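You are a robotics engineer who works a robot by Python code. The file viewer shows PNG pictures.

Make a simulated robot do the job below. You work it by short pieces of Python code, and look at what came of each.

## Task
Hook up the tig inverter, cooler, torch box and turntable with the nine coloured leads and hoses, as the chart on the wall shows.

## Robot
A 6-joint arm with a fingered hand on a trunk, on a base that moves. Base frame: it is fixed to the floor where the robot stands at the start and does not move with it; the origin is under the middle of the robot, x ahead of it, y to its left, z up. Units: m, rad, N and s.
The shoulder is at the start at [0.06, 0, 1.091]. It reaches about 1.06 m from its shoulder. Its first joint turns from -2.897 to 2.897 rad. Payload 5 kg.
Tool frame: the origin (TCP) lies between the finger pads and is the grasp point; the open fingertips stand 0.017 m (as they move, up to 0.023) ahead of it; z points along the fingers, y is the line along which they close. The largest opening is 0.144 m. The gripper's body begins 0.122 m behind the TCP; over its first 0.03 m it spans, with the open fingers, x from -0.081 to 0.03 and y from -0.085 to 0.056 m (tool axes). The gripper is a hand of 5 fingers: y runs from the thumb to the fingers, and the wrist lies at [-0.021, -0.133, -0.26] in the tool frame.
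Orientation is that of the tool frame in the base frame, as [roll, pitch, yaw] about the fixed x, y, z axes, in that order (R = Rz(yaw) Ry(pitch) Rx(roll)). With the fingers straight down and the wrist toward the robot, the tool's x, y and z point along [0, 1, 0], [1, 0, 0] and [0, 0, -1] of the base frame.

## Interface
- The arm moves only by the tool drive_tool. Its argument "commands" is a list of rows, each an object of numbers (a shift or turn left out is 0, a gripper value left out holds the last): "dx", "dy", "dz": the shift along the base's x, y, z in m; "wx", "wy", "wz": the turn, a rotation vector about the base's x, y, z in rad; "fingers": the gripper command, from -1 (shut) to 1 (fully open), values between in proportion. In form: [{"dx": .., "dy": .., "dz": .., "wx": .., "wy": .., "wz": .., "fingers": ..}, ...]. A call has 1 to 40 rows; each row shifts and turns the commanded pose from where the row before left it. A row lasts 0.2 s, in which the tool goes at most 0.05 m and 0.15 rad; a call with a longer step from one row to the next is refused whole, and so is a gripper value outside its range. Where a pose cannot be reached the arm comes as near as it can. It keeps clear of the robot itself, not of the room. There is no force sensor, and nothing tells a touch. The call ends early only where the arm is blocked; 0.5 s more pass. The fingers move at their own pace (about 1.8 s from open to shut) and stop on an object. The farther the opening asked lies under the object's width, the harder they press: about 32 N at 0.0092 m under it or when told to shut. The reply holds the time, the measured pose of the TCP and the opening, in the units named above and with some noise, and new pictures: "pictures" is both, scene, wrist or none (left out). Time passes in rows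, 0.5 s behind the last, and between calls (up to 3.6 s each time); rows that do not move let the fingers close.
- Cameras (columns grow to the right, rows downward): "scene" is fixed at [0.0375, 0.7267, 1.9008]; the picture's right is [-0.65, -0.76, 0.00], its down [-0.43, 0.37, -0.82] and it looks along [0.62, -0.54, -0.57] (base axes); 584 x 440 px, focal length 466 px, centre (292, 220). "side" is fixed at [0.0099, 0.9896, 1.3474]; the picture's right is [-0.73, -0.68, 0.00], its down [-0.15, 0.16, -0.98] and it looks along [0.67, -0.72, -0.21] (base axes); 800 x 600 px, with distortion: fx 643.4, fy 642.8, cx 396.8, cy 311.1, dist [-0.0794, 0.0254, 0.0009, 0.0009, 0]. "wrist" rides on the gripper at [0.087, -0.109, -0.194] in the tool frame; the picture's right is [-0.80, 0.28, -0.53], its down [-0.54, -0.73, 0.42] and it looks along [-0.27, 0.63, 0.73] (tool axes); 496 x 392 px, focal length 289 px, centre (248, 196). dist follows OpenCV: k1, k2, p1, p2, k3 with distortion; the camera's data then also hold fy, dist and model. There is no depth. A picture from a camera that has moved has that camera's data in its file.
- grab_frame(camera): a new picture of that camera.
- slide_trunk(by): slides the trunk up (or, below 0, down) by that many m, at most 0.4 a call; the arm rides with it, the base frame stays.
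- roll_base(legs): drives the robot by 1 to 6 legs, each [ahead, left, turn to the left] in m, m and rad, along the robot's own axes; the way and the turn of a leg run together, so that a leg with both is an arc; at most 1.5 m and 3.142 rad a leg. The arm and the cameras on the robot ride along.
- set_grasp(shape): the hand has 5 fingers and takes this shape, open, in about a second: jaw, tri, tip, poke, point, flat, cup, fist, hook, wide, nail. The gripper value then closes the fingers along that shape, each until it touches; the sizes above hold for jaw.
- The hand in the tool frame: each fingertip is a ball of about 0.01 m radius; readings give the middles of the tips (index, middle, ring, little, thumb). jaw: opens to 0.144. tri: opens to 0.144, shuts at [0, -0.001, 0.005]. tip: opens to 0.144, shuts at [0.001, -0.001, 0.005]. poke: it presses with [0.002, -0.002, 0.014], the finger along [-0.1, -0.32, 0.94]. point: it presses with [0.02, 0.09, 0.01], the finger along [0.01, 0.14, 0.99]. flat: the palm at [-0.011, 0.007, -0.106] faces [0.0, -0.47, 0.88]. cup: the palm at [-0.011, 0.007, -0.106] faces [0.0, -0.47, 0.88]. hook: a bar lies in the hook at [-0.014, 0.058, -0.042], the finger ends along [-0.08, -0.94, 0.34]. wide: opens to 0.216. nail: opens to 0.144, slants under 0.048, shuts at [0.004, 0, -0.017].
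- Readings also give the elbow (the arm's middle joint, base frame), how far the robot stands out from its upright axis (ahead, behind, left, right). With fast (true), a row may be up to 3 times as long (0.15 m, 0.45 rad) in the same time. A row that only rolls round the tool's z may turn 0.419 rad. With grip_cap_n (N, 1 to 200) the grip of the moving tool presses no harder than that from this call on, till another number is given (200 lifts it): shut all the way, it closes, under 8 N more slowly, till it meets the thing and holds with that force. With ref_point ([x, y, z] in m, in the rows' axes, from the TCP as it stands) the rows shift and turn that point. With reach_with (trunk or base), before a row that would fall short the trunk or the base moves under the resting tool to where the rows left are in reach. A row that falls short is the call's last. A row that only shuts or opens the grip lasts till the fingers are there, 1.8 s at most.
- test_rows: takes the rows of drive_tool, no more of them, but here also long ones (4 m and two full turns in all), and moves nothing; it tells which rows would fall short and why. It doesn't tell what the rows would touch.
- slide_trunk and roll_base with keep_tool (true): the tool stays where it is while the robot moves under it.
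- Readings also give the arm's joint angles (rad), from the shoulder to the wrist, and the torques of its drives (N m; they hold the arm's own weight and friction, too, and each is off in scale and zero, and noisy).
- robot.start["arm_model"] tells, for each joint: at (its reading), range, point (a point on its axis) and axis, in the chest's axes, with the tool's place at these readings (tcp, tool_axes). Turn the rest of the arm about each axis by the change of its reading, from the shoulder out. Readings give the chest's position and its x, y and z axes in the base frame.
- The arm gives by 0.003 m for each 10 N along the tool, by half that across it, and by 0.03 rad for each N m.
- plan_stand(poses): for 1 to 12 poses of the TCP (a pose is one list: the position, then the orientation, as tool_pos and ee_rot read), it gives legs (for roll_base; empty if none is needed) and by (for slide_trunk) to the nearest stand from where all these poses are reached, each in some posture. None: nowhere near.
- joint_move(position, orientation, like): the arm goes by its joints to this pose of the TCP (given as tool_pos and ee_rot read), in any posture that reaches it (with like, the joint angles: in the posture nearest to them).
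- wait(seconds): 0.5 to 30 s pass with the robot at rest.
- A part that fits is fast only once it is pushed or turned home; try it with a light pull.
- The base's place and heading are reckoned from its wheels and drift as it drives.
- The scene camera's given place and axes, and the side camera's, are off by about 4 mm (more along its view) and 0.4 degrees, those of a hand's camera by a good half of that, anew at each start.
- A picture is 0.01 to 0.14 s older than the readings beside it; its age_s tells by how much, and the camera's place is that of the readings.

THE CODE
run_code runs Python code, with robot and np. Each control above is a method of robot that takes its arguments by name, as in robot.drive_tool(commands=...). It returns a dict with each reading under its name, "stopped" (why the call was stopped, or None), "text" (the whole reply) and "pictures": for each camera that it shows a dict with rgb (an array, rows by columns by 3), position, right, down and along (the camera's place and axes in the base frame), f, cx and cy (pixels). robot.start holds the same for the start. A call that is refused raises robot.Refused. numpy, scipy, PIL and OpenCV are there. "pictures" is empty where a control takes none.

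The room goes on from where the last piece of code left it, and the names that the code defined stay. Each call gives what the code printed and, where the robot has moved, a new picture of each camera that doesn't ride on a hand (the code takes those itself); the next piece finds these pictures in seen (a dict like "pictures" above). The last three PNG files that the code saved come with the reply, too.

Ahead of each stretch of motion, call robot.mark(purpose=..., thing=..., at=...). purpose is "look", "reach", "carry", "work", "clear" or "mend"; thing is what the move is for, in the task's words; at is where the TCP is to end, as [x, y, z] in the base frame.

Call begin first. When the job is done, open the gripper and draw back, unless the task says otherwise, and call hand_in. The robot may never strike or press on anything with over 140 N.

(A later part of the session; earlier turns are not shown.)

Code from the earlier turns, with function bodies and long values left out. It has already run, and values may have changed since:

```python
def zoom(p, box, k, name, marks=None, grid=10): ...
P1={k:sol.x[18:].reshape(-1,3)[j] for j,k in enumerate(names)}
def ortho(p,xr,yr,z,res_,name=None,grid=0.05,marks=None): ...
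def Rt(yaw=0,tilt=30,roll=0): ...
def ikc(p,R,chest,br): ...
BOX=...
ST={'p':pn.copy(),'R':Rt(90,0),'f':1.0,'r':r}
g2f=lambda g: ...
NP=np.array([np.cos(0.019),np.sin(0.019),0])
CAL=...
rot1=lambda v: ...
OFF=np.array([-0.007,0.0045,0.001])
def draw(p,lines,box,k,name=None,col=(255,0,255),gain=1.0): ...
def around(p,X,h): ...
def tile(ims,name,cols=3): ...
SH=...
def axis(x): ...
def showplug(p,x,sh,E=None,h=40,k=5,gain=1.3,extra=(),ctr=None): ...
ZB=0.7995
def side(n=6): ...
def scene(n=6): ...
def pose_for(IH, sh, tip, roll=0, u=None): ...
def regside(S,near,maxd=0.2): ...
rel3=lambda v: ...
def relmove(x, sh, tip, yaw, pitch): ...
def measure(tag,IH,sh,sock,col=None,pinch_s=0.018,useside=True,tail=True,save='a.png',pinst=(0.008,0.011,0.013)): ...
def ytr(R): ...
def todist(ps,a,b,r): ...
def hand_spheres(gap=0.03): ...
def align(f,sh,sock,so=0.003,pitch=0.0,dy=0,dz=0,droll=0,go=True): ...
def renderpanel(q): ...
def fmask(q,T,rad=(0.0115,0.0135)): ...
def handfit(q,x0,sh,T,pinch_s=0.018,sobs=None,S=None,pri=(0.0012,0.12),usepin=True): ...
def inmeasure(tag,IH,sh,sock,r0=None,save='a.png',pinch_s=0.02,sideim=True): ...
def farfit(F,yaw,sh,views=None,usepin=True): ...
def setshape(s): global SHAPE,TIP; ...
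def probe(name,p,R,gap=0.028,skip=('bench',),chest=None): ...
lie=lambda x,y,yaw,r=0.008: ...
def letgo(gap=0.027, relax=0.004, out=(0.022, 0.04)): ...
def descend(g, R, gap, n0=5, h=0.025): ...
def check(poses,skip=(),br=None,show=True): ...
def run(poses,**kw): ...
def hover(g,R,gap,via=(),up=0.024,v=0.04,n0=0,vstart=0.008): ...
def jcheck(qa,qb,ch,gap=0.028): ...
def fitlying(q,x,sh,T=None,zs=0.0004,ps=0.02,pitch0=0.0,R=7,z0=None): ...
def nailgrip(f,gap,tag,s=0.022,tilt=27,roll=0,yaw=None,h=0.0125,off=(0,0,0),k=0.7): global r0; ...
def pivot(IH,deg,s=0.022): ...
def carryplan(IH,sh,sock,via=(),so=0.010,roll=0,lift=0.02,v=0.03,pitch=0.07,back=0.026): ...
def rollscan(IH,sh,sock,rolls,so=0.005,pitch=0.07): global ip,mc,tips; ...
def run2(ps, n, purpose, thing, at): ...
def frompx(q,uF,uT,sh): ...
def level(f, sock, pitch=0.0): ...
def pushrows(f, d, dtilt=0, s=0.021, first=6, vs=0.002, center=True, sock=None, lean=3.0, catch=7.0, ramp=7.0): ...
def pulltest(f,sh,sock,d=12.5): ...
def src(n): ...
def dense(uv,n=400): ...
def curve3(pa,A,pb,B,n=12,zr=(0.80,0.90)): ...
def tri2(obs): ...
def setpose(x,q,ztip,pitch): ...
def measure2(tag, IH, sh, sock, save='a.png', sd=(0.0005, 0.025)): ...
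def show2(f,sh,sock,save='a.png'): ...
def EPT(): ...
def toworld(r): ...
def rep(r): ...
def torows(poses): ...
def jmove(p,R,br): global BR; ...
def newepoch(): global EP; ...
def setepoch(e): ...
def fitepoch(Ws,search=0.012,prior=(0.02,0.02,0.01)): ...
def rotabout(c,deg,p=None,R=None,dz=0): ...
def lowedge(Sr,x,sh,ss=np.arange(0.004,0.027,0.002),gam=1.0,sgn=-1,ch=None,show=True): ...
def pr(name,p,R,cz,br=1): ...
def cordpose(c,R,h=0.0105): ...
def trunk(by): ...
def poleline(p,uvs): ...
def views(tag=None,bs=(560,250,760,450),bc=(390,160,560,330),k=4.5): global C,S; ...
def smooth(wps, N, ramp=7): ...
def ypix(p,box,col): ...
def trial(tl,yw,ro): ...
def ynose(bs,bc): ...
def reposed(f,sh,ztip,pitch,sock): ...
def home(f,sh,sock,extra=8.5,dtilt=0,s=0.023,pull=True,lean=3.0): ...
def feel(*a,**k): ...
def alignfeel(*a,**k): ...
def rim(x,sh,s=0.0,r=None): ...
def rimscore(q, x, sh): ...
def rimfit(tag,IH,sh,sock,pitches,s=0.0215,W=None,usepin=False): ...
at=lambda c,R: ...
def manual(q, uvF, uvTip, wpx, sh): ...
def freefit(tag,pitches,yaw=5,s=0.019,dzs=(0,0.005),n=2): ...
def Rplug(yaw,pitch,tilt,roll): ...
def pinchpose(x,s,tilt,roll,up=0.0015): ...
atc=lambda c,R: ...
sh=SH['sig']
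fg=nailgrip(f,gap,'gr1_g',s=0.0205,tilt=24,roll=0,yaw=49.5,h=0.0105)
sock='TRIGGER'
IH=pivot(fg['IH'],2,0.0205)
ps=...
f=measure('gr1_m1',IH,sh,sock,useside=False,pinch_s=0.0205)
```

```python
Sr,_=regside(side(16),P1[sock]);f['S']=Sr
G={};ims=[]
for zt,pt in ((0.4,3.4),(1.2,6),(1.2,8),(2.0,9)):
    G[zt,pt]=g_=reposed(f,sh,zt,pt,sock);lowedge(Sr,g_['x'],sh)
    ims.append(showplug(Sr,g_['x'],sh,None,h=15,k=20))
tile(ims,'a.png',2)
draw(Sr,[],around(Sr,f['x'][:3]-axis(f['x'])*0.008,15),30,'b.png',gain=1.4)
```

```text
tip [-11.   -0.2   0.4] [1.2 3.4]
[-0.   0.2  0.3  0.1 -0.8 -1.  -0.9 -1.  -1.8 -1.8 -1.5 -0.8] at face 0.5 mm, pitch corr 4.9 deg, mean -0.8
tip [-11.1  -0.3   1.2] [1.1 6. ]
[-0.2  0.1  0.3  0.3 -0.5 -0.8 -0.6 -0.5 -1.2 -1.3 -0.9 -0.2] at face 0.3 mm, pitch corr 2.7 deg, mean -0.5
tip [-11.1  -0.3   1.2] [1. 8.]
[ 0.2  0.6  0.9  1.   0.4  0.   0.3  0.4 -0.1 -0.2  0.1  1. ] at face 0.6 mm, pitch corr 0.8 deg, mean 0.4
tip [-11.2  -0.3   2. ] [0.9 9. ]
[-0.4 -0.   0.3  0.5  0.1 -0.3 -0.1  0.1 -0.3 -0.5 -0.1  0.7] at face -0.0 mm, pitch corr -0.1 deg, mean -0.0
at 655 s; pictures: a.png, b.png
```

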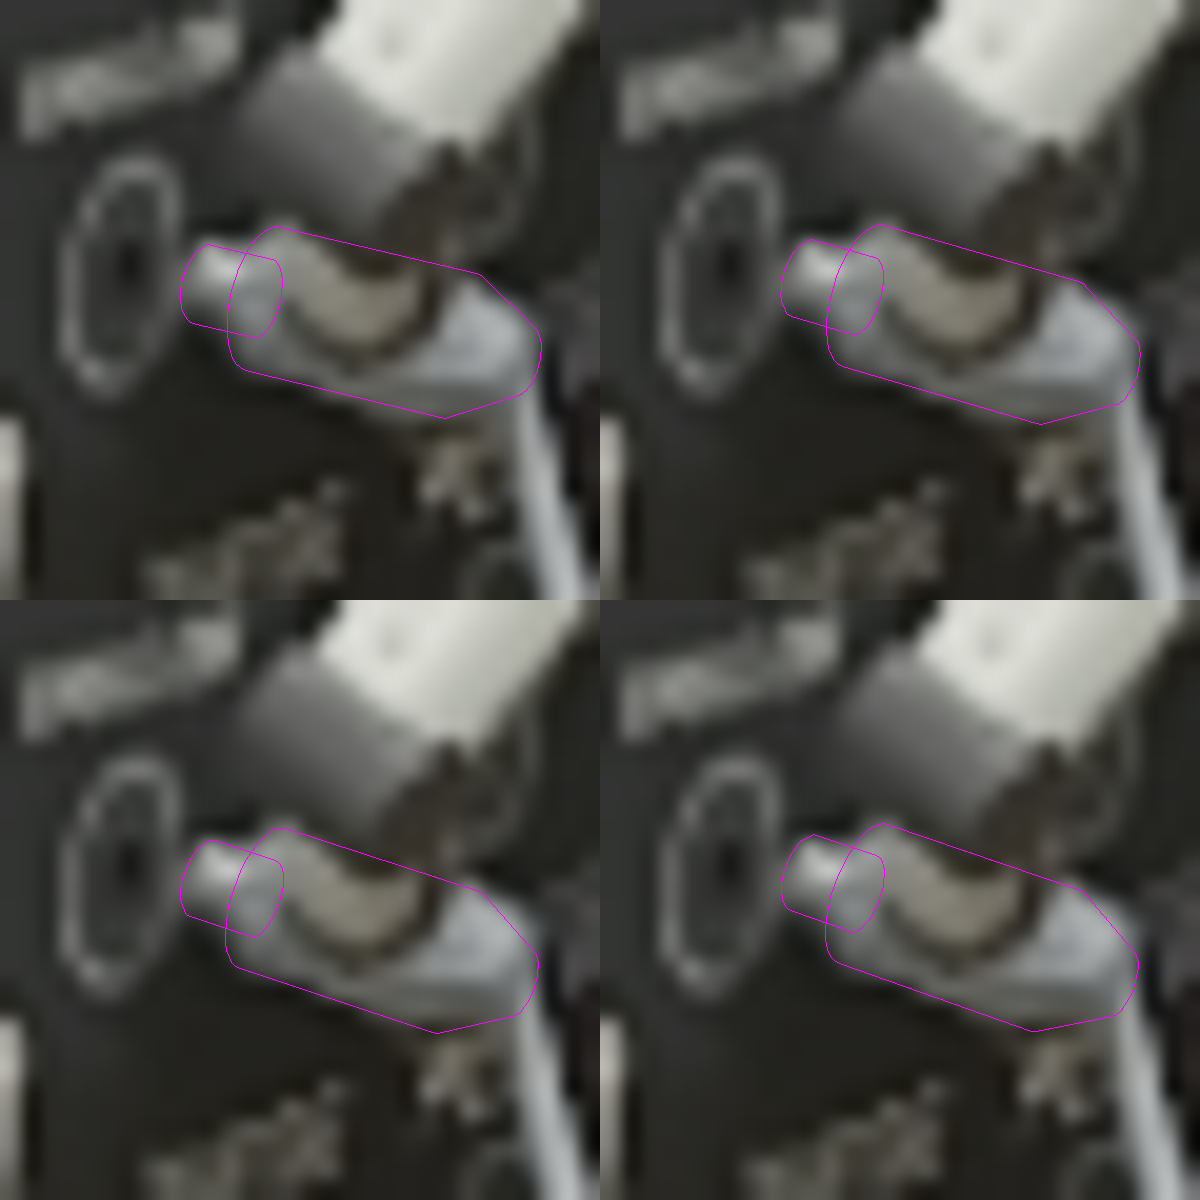

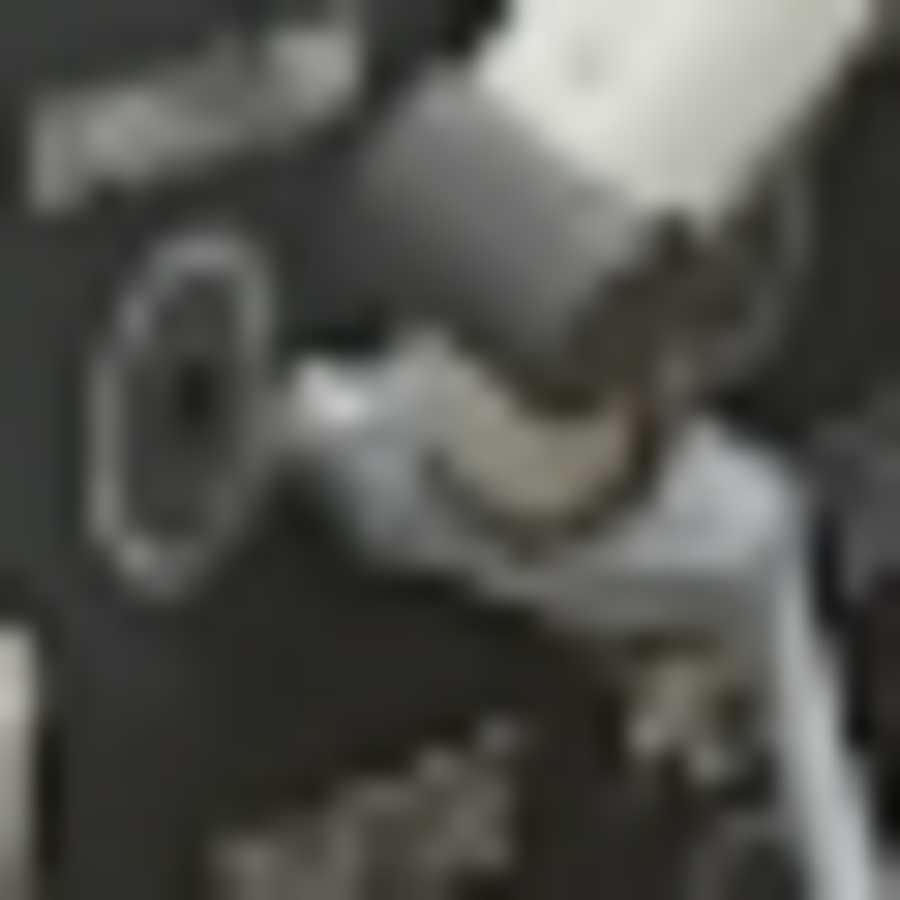

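```python
g_=reposed(f,sh,1.3,6.5,sock)
align(g_,sh,sock,so=0.003,pitch=0.02,go=False)
print(hand_spheres(0.012).round(3)[:14])
p_,R_=relmove(g_['x'],sh,P1[sock]+NP*sh['lp'],CAL['ang'],0.02);print(ytr(R_))
HS=hand_spheres(0.012);Cc=HS[:,:3]@R_.T+p_;print((((P1[sock]-Cc)@NP-HS[:,3])*1e3).round(1),(Cc[:,2]).round(3))
cam=p_+R_@np.array([0.087,-0.109,-0.194]);print(cam)
```

```text
tip [-11.1  -0.3   1.3] [1.1 6.5]
rows 7 clear (0.0035, 'inv', 10, 6) J4 -0.45..-0.39 J5 1.04..1.22 J6 1.42..1.47 elbow 1.30..1.49 maxstep 0.08
[[ 0.004  0.019 -0.015  0.01 ]
 [ 0.005  0.03  -0.027  0.011]
 [ 0.005  0.042 -0.038  0.011]
 [ 0.006  0.053 -0.05   0.012]
 [ 0.006  0.053 -0.05   0.012]
 [ 0.008  0.052 -0.07   0.012]
 [ 0.01   0.051 -0.09   0.013]
 [ 0.012  0.05  -0.11   0.013]
 [ 0.002 -0.016 -0.014  0.011]
 [ 0.002 -0.031 -0.018  0.012]
 [ 0.002 -0.046 -0.021  0.013]
 [ 0.002 -0.046 -0.021  0.013]
 [ 0.003 -0.052 -0.038  0.014]
 [ 0.004 -0.057 -0.056  0.014]]
[-1.1 19.5 32. ]
[  8.8  11.9  15.   18.   18.   22.8  27.6  32.4   8.4   8.1   7.8   7.8  12.3  16.9  11.9  20.9  29.9  57.   45.7  34.4  34.4  33.5  32.6  32.6  39.3  80.2
  69.2  58.2  58.2  57.4  56.5  56.5  63.2 101.2  91.   80.7  80.7  79.8  78.9  78.9  85.6  26.8  32.   37.1  42.2  47.3  52.4  58.7  60.6  62.5  64.5  66.4
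  68.3  94.2  92.6  91.   89.4  87.8  86.1  59.7  61.6  63.6  65.6 -16.9 -16.8  -7.   22.   51. ] [0.923 0.927 0.93  0.934 0.934 0.951 0.968 0.985 0.941 0.951 0.962 0.962 0.979 0.996 0.996 1.02  1.044 0.977 0.95  0.923 0.923 0.932 0.941 0.941 0.97  0.972
 0.946 0.919 0.919 0.928 0.937 0.937 0.967 0.969 0.944 0.92  0.92  0.929 0.938 0.938 0.967 0.994 1.013 1.033 1.052 1.071 1.09  0.985 1.005 1.025 1.045 1.065
 1.086 0.974 0.995 1.016 1.038 1.059 1.08  1.103 1.133 1.163 1.192 1.166 1.174 1.165 1.144 1.123]
[ 0.8459 -0.4834  1.1575]
at 655 s; pictures: none, as the robot has not moved
```

```python
print(BOX['finB'],BOX['finG'],BOX['handle'],OFF,HS[-5:])
for dr in (0,-4,-8,-12,-16):
    t=P1[sock]+NP*(sh['lp']+0.002);p_,R_=relmove(g_['x'],sh,t,CAL['ang'],0.02);dR=rot1(NP*np.radians(dr));p2=t+dR@(p_-t);R2=dR@R_
    print(dr,ytr(R2),[todist([(p2,R2,g2f(0.012))],np.array([0.888,y,1.069]),np.array([0.888,y,1.19]),0.015) for y in(-0.365,-0.499)])
```

```text
([0.88, -0.385, 1.06], [0.912, -0.353, 1.17]) ([0.88, -0.52, 1.06], [0.912, -0.487, 1.19]) ([0.945, -0.58, 1.06], [0.98, -0.39, 1.11]) [-0.007   0.0045  0.001 ] [[ 0.089  -0.114  -0.2     0.017 ]
 [ 0.091  -0.119  -0.206   0.017 ]
 [ 0.087  -0.115  -0.2     0.009 ]
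 [ 0.0535 -0.1    -0.195   0.01  ]
 [ 0.02   -0.085  -0.19    0.011 ]]
0 [-1.1 19.5 32. ] [0.0914, 0.0115]
-4 [-1.  19.6 28. ] [0.0758, 0.02]
-8 [-1.  19.8 24. ] [0.0606, 0.0315]
-12 [-0.9 19.9 20. ] [0.0462, 0.0447]
-16 [-0.9 20.1 16. ] [0.0329, 0.0586]
at 655 s; pictures: none, as the robot has not moved
```

```python
r=align(g_,sh,sock,so=0.0035,pitch=0.025,droll=-4)
f=measure2('gr1_m2',g_['IH'],sh,sock)
_=lowedge(f['S'],f['x'],sh)
```

```text
rows 6 clear (0.0037, 'inv', 10, 5) J4 -0.53..-0.43 J5 1.05..1.20 J6 1.48..1.49 elbow 1.32..1.49 maxstep 0.08
t 656.8 pos [0.8139, -0.4657, 0.9188] err mm [-2.1 -1.2 -0.6] rot err [ 0.003  0.001 -0.004] gap 0.0096 stopped None
photo reg n 421 ex [ 0.1 -0.7  0.5 -0.7 -0.2 -0.6] corr 0.690
tip [-3.6  0.5 -1.6] [-1.9  1.6] if no slip [-3.4  1.4 -1.9] [0.11] arm err [-2.  -0.5 -1.7]
[ 0.3  0.6  0.8  0.8  0.1 -0.2 -0.   0.4  0.7  1.   1.4 -3.3] at face 1.0 mm, pitch corr 3.1 deg, mean 0.2
at 657 s; pictures: scene, side, a.png
```

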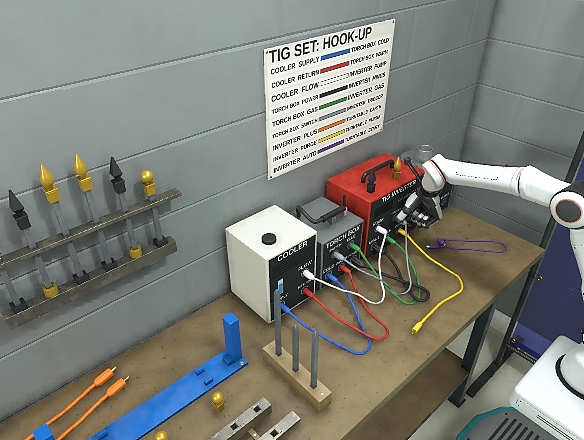

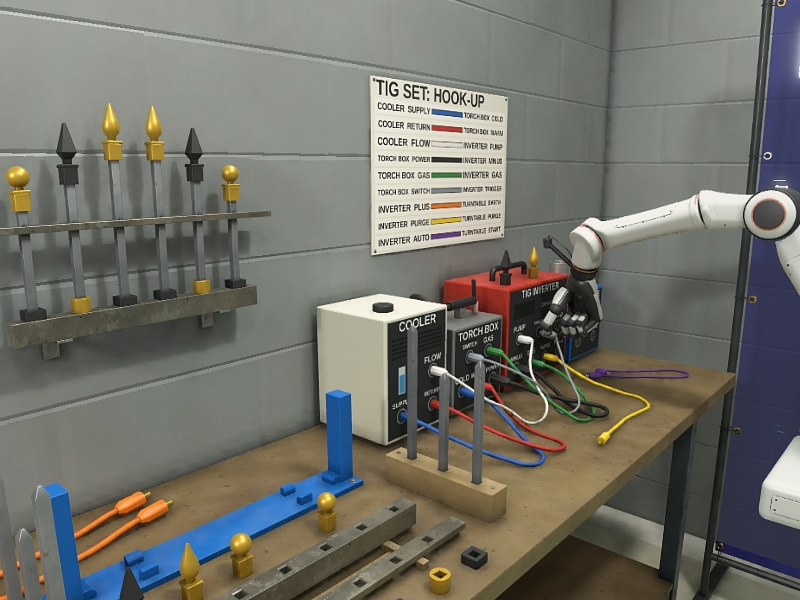

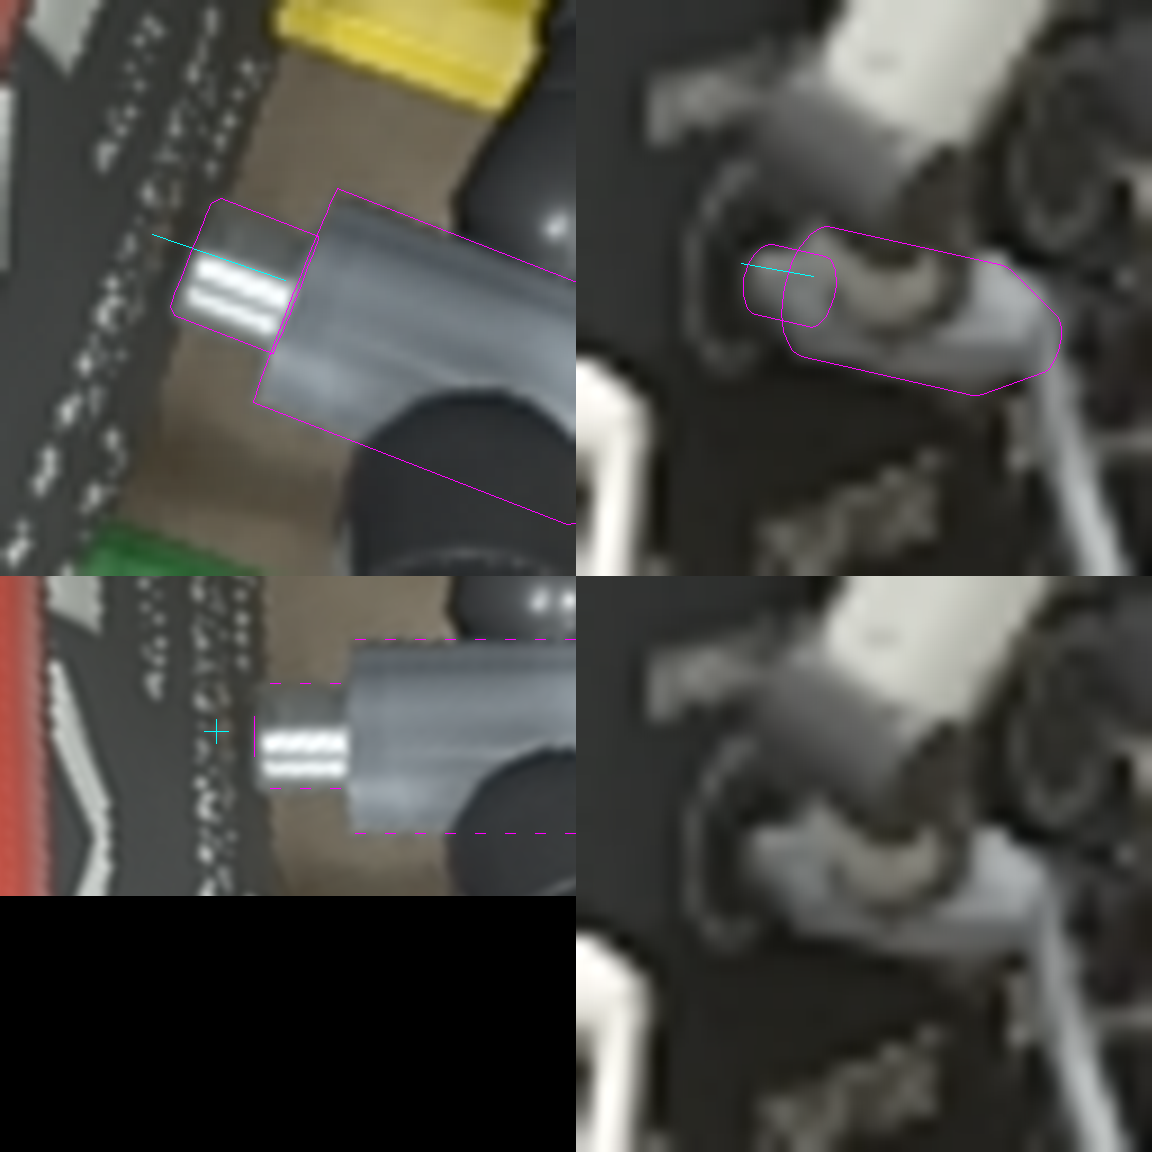

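```python
robot.mark(purpose='work',thing='push grey lead plug into INVERTER TRIGGER',at=[round(float(v),3) for v in ST['p']+NP*0.014])
f=feel(f,sh,sock,dy=-0.6,dz=1.4)
```

```text
t 658.2 pos [0.8196, -0.4671, 0.9203] err mm [-3.2 -2.1 -0.5] rot err [ 0.001  0.004 -0.003] gap 0.009 stopped None
frames differ [148.   2.   3.   3.   0.]
face-socket [-6.9  0.9  2.6] tip [2.7 0.9 2.9] face if no slip [-6.5  0.4  2.4] [0.4 1.7] [0.14]
fingers [[0.0079, 0.0143, -0.0159], [0.0039, -0.0165, -0.0183]] arm err [-2.1 -0.3  1.2] force [-4.  -1.  -3.6]
at 658 s; pictures: scene, side, a.png
```

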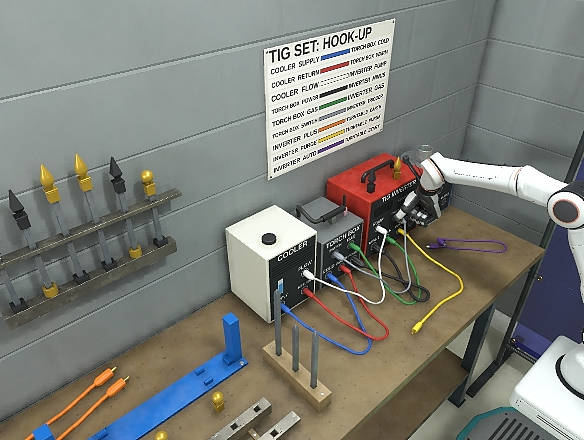

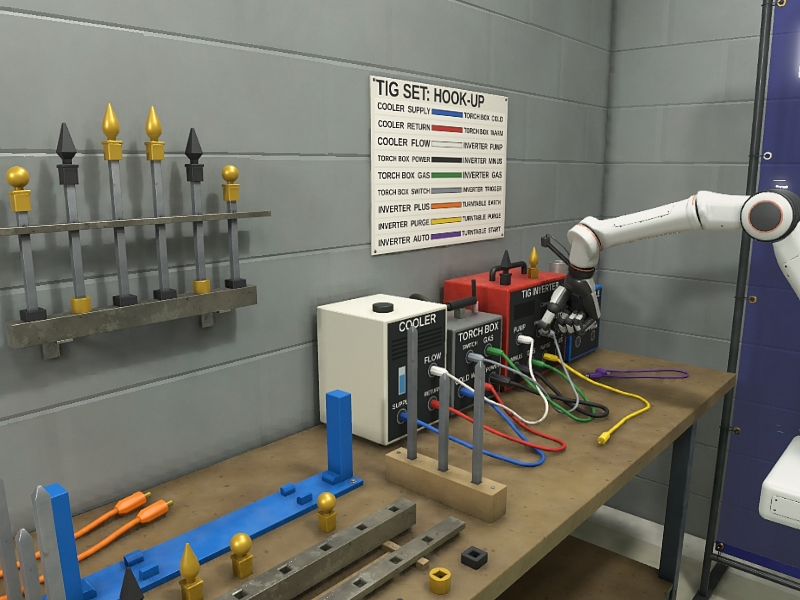

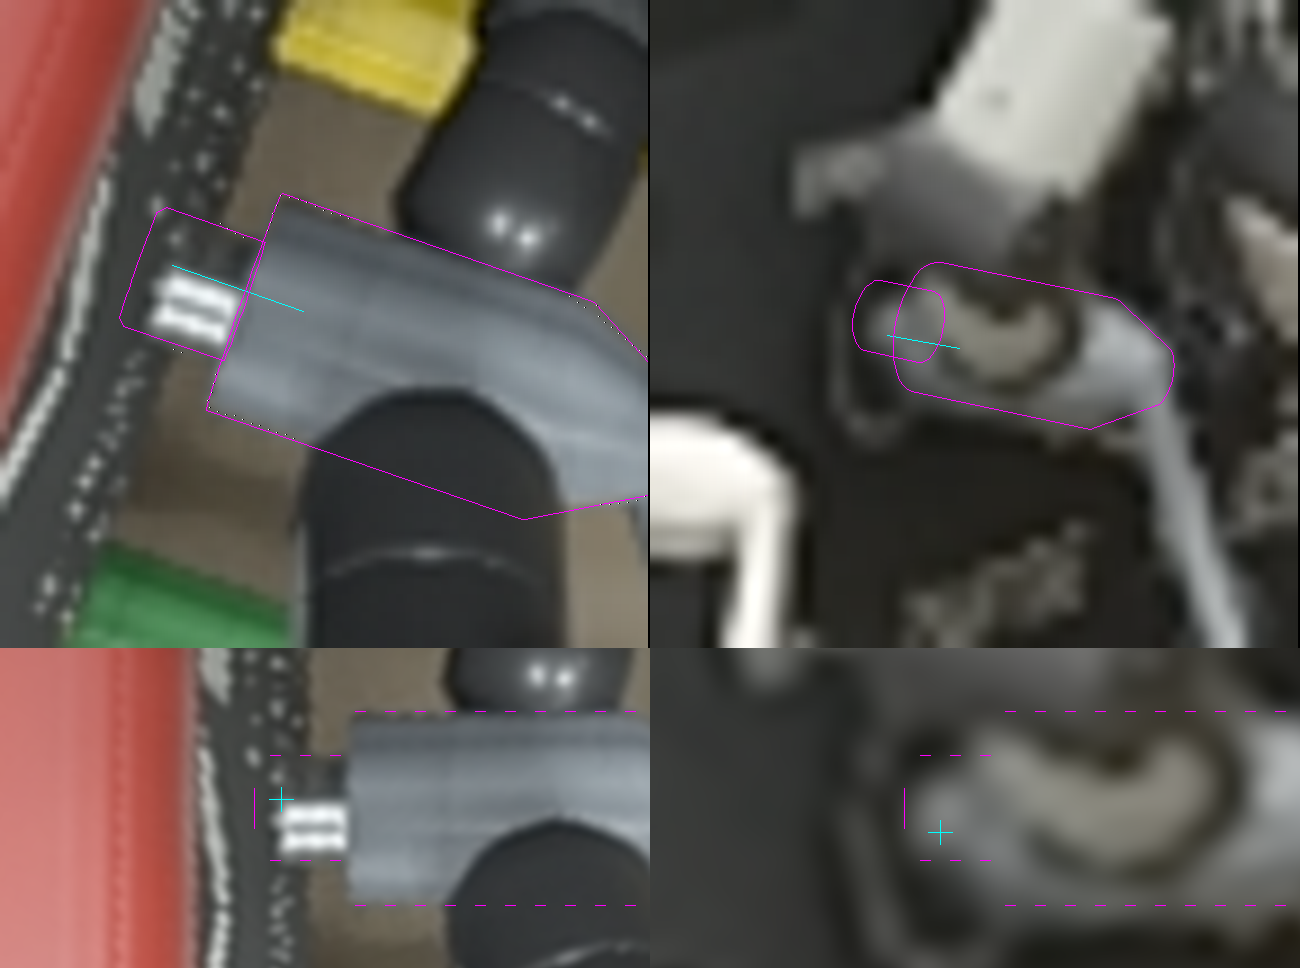

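```python
fl=level(f,sock,0.025);print(rel3(fl['x'][:3]-P1[sock]))
f=home(fl,sh,sock,s=0.0205,extra=7,lean=2)
```

```text
[-6.9  0.8 -0.2]
push [13.9  1.2  1.8] standing lag 2.1
t 660.1 pos [0.8304, -0.4648, 0.9208] err mm [-6.3 -1.2 -1.7] rot err [ 0.002  0.003 -0.007] gap 0.0092 stopped None
face-socket [-0.2  0.2 -0.8] tip [ 9.4  0.3 -0.8] face if no slip [ 1.8  0.3 -1.4] [0.6 0.4] [0.11]
fingers [[0.004, 0.0136, -0.0155], [0.0016, -0.0166, -0.0181]] arm err [-7.2 -1.9 -1.8] force [-18.9  -0.3  -2.9]
t 661.2 pos [0.8287, -0.4668, 0.9212] err mm [ 0.6 -1.3 -0.1] rot err [-0.001  0.003 -0.   ] gap 0.0091 stopped None
face-socket [-0.2 -0.2 -0.5] tip [ 9.4 -0.1 -0.5] face if no slip [-1.5 -0.5 -0.8] [ 0.5 -0.3] [0.14]
fingers [[0.0046, 0.0137, -0.017], [0.0016, -0.0166, -0.0181]] arm err [ 0.1 -1.  -0.5] force [ 3.1  2.4 -0.2]
at 661 s; pictures: scene, side, b.png, a.png
```

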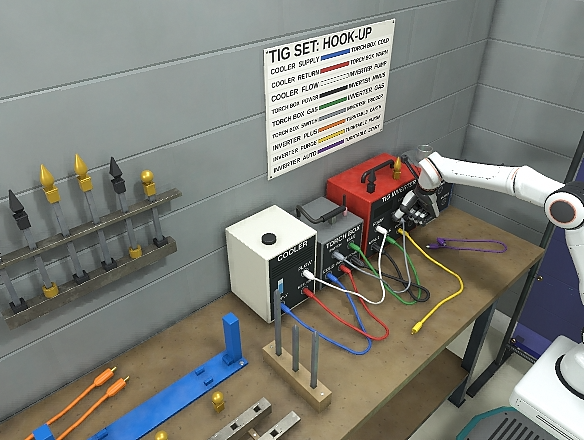

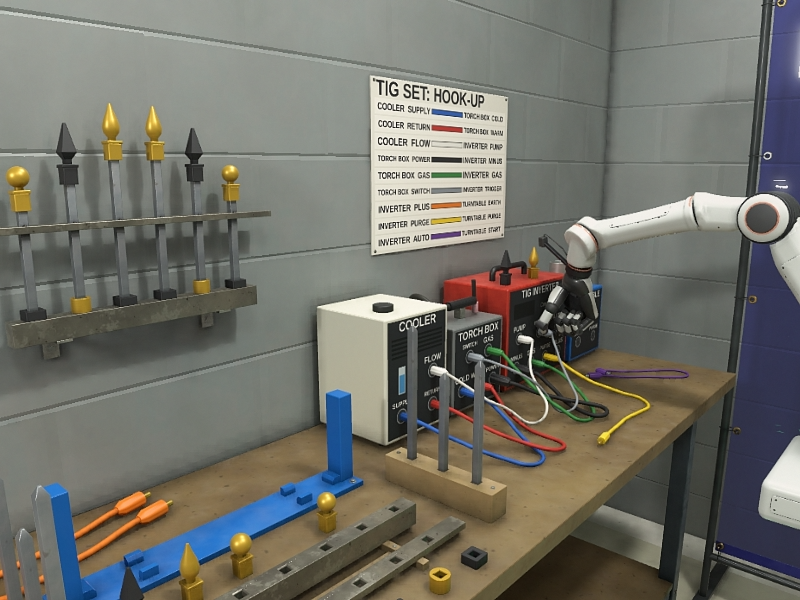

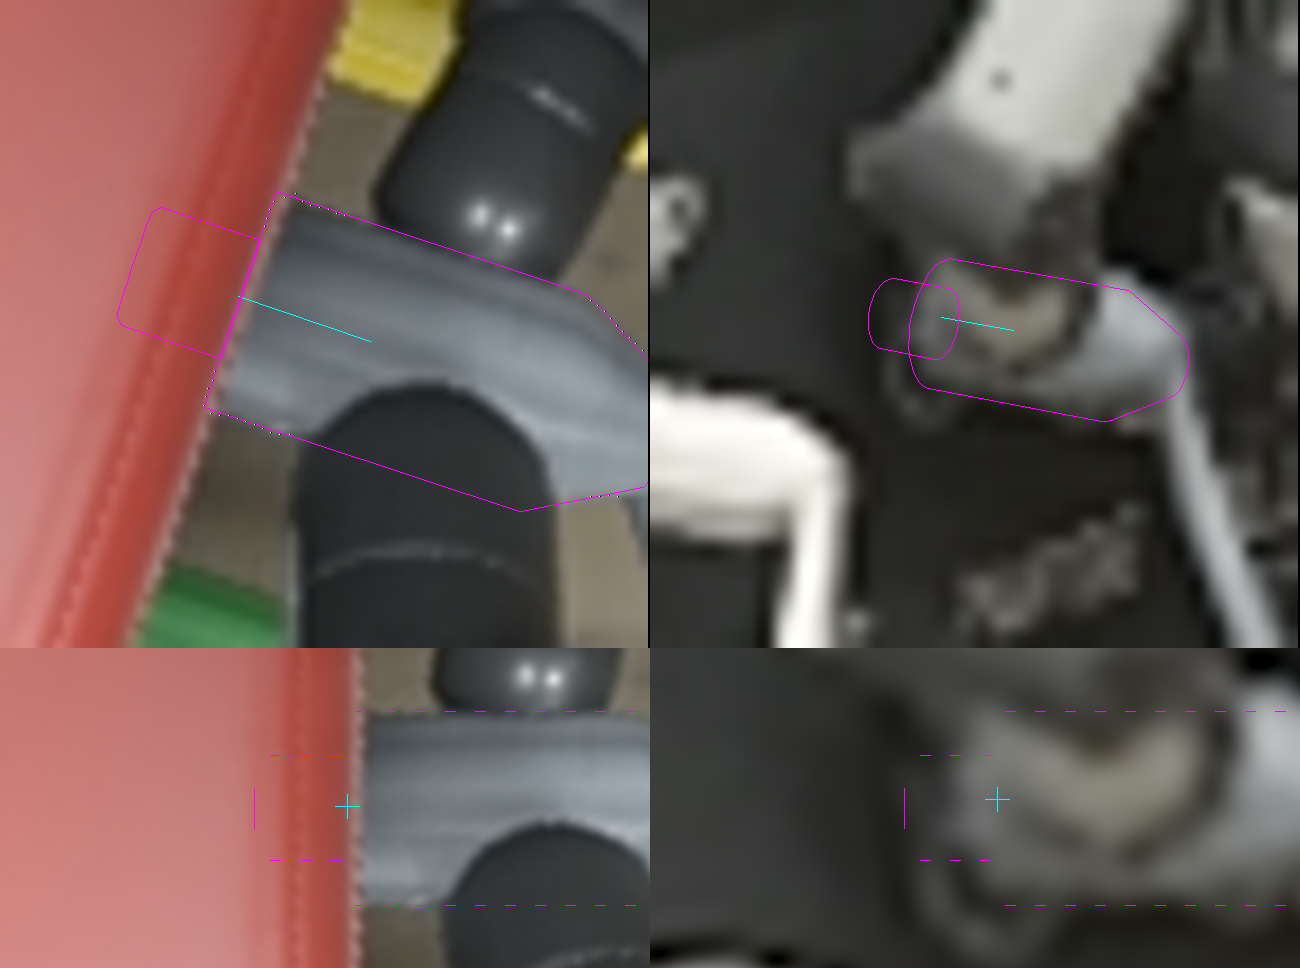

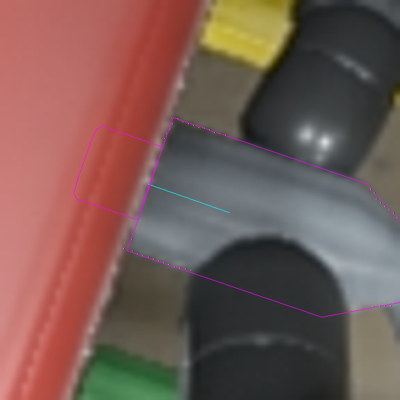

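```python
S=side(16);C=scene(16)
zoom(S,(570,345,700,395),9,'a.png',grid=10)
zoom(C,(415,225,520,270),11,'b.png',grid=10)
ortho(C,(0.42,0.90),(-0.92,-0.12),ZB+0.006,0.0007,'c.png')
```

```text
at 661 s; pictures: a.png, b.png, c.png
```

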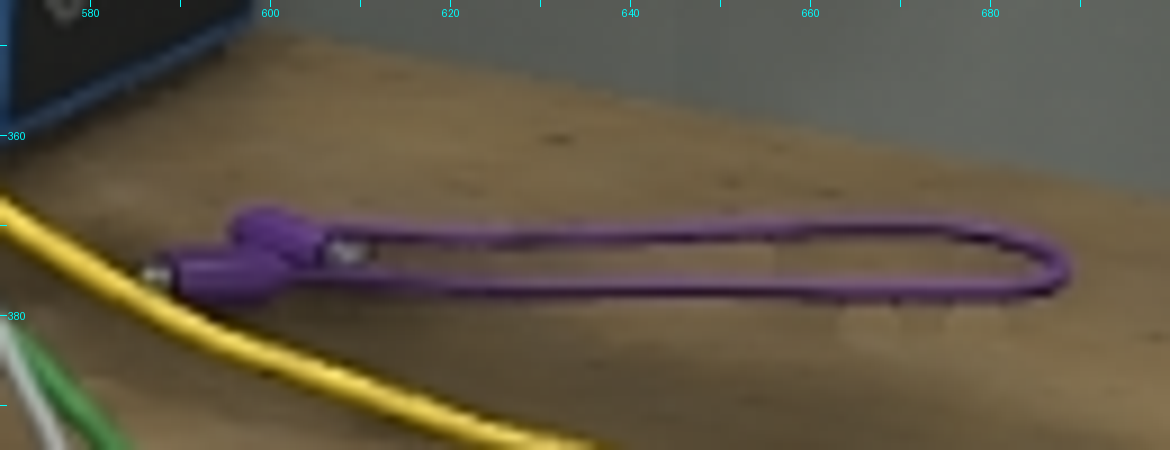

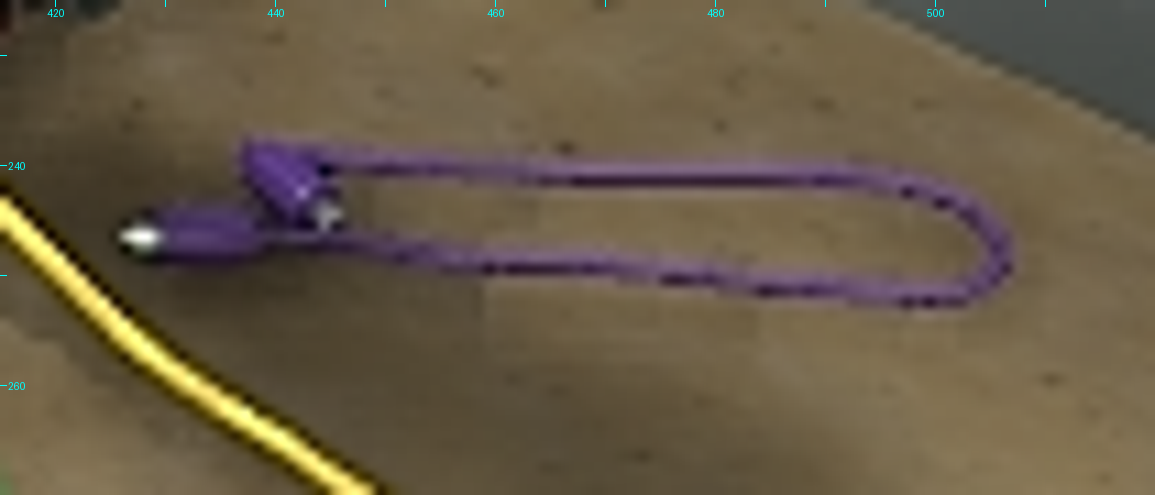

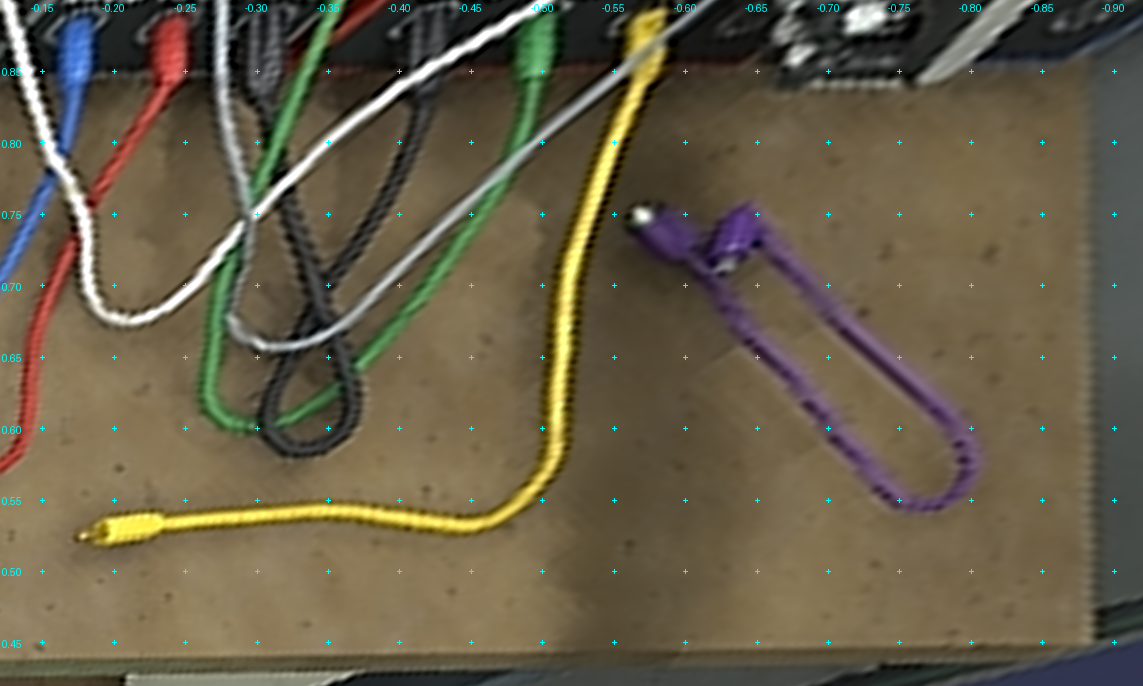

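```python
def yawrange(x,y,z=0.80,tilt=24,roll=0,cz=(0.88,0.976,1.06),base=None):
    ch=np.array(ST['r']['chest position']);out=[]
    if base is not None: ch[:2]=base
    for br in(1,-1):
        for c in cz:
            ch[2]=c;ok=[]
            for yw in range(-180,180,10):
                q=ikc(np.array([x,y,z]),Rt(yw,tilt,roll),ch,br)
                if q is not None and q[3]<2.55 and abs(q[4])<2.84 and abs(q[6])<2.98 and q[5]>0.2: ok.append(yw)
            segs=[]
            for v in ok:
                if segs and v-segs[-1][1]==10:segs[-1][1]=v
                else:segs.append([v,v])
            out.append('%d/%.2f:%s'%(br,c,','.join('%d..%d'%tuple(s) for s in segs)))
    print((x,y),'  '.join(out))
for xy in((0.73,-0.63),(0.5,-0.8),(0.5,-0.65),(0.5,-0.5),(0.5,-0.3),(0.5,-0.1),(0.5,0.1)):yawrange(*xy)
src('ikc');print(ST['r']['joint angles']);print([(j['range']) for j in robot.start['arm_model']['joints']] if 'joints' in robot.start['arm_model'] else robot.start['arm_model'])
```

```text
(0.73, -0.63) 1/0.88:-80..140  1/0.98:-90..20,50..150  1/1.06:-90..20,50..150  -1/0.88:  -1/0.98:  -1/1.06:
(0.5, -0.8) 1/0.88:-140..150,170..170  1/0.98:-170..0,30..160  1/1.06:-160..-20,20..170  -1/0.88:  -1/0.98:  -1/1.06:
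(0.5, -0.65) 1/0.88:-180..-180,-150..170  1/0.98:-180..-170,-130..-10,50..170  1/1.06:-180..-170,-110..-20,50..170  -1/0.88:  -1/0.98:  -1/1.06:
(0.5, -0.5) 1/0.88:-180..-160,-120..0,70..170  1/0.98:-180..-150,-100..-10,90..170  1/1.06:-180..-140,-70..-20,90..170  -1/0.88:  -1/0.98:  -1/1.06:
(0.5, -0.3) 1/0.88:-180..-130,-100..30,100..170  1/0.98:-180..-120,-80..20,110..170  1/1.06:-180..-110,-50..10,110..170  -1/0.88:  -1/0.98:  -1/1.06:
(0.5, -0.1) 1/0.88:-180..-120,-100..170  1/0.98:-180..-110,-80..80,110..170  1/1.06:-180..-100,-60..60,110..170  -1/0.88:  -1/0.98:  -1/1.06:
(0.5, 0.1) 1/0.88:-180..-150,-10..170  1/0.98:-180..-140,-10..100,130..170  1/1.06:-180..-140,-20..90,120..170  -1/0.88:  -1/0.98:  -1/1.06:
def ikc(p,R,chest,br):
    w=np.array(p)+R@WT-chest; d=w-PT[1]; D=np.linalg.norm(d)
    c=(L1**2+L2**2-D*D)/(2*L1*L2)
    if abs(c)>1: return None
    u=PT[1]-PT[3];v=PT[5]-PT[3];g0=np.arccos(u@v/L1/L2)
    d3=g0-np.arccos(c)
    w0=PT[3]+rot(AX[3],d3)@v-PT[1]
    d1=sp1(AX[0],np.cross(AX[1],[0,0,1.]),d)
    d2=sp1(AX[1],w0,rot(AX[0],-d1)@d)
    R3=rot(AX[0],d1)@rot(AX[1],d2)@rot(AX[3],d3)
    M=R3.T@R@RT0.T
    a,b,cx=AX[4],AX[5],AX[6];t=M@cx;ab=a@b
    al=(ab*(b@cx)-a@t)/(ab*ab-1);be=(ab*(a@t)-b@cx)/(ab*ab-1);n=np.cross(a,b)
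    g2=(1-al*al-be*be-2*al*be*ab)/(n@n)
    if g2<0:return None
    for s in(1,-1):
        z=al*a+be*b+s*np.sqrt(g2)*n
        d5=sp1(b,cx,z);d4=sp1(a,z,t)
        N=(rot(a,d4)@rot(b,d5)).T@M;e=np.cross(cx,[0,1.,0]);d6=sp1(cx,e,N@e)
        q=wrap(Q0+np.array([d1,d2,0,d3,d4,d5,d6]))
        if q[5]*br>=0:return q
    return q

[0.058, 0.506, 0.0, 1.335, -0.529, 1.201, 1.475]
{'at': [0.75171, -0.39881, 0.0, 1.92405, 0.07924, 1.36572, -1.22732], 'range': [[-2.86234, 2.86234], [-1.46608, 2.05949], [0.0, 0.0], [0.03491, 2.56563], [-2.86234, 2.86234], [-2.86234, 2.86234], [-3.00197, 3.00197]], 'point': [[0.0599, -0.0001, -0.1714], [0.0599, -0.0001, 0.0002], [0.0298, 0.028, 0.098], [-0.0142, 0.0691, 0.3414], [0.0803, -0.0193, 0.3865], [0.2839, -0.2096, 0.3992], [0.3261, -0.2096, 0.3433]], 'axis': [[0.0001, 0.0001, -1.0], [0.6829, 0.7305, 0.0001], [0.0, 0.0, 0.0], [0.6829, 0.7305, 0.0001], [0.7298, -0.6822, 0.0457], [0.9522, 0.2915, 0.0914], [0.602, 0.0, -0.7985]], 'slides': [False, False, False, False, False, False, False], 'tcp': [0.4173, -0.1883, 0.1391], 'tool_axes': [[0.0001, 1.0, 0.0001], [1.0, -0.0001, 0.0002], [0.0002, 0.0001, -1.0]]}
at 661 s; pictures: none, as the robot has not moved
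```

```python
ortho(C,(0.42,1.06),(0.05,0.95),ZB+0.012,0.0008,'a.png')
zoom(S,(0,380,420,600),3,'b.png',grid=20)
zoom(C,(0,290,340,440),3.6,'c.png',grid=20)
print({k:BOX[k] for k in ('block','rod1','rod2','rod3','post1','post2','sample','jig','rodsL','wall','screen','turn','bench')});print(SH)
```

```text
{'block': ([0.52, 0.17, 0.79], [0.765, 0.217, 0.85]), 'rod1': ([0.705, 0.186, 0.8], [0.719, 0.2, 1.093]), 'rod2': ([0.635, 0.186, 0.8], [0.649, 0.2, 1.023]), 'rod3': ([0.563, 0.186, 0.8], [0.577, 0.2, 1.06]), 'post1': ([0.793, 0.26, 0.8], [0.827, 0.294, 0.971]), 'post2': ([0.781, 0.743, 0.8], [0.815, 0.777, 0.971]), 'sample': ([0.98, 0.3, 1.09], [1.05, 0.76, 1.46]), 'jig': ([0.76, 0.255, 0.79], [0.85, 0.79, 0.825]), 'rodsL': ([0.55, 0.82, 0.79], [0.72, 0.86, 1.1]), 'wall': ([1.04, -1.2, 0], [1.2, 1.5, 2.5]), 'screen': ([-1, -1.01, 0], [0.512, -0.968, 2.2]), 'turn': ([0.859, -0.87, 0.79], [1.05, -0.66, 1.0]), 'bench': ([0.44, -0.9, 0.74], [1.06, 1.3, 0.797])}
{'hose': {'rp': 0.0035, 'lp': 0.016, 'rb': 0.008, 'lc': 0.03, 'lb': 0.04, 'rt': 0.0055, 'gold': 1}, 'weld': {'rp': 0.0045, 'lp': 0.018, 'rb': 0.012, 'lc': 0.039, 'lb': 0.052, 'rt': 0.0058, 'gold': 1}, 'sig': {'rp': 0.0053, 'lp': 0.0096, 'rb': 0.0097, 'lc': 0.0285, 'lb': 0.038, 'rt': 0.0045, 'gold': 0}}
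at 661 s; pictures: a.png, b.png, c.png
```

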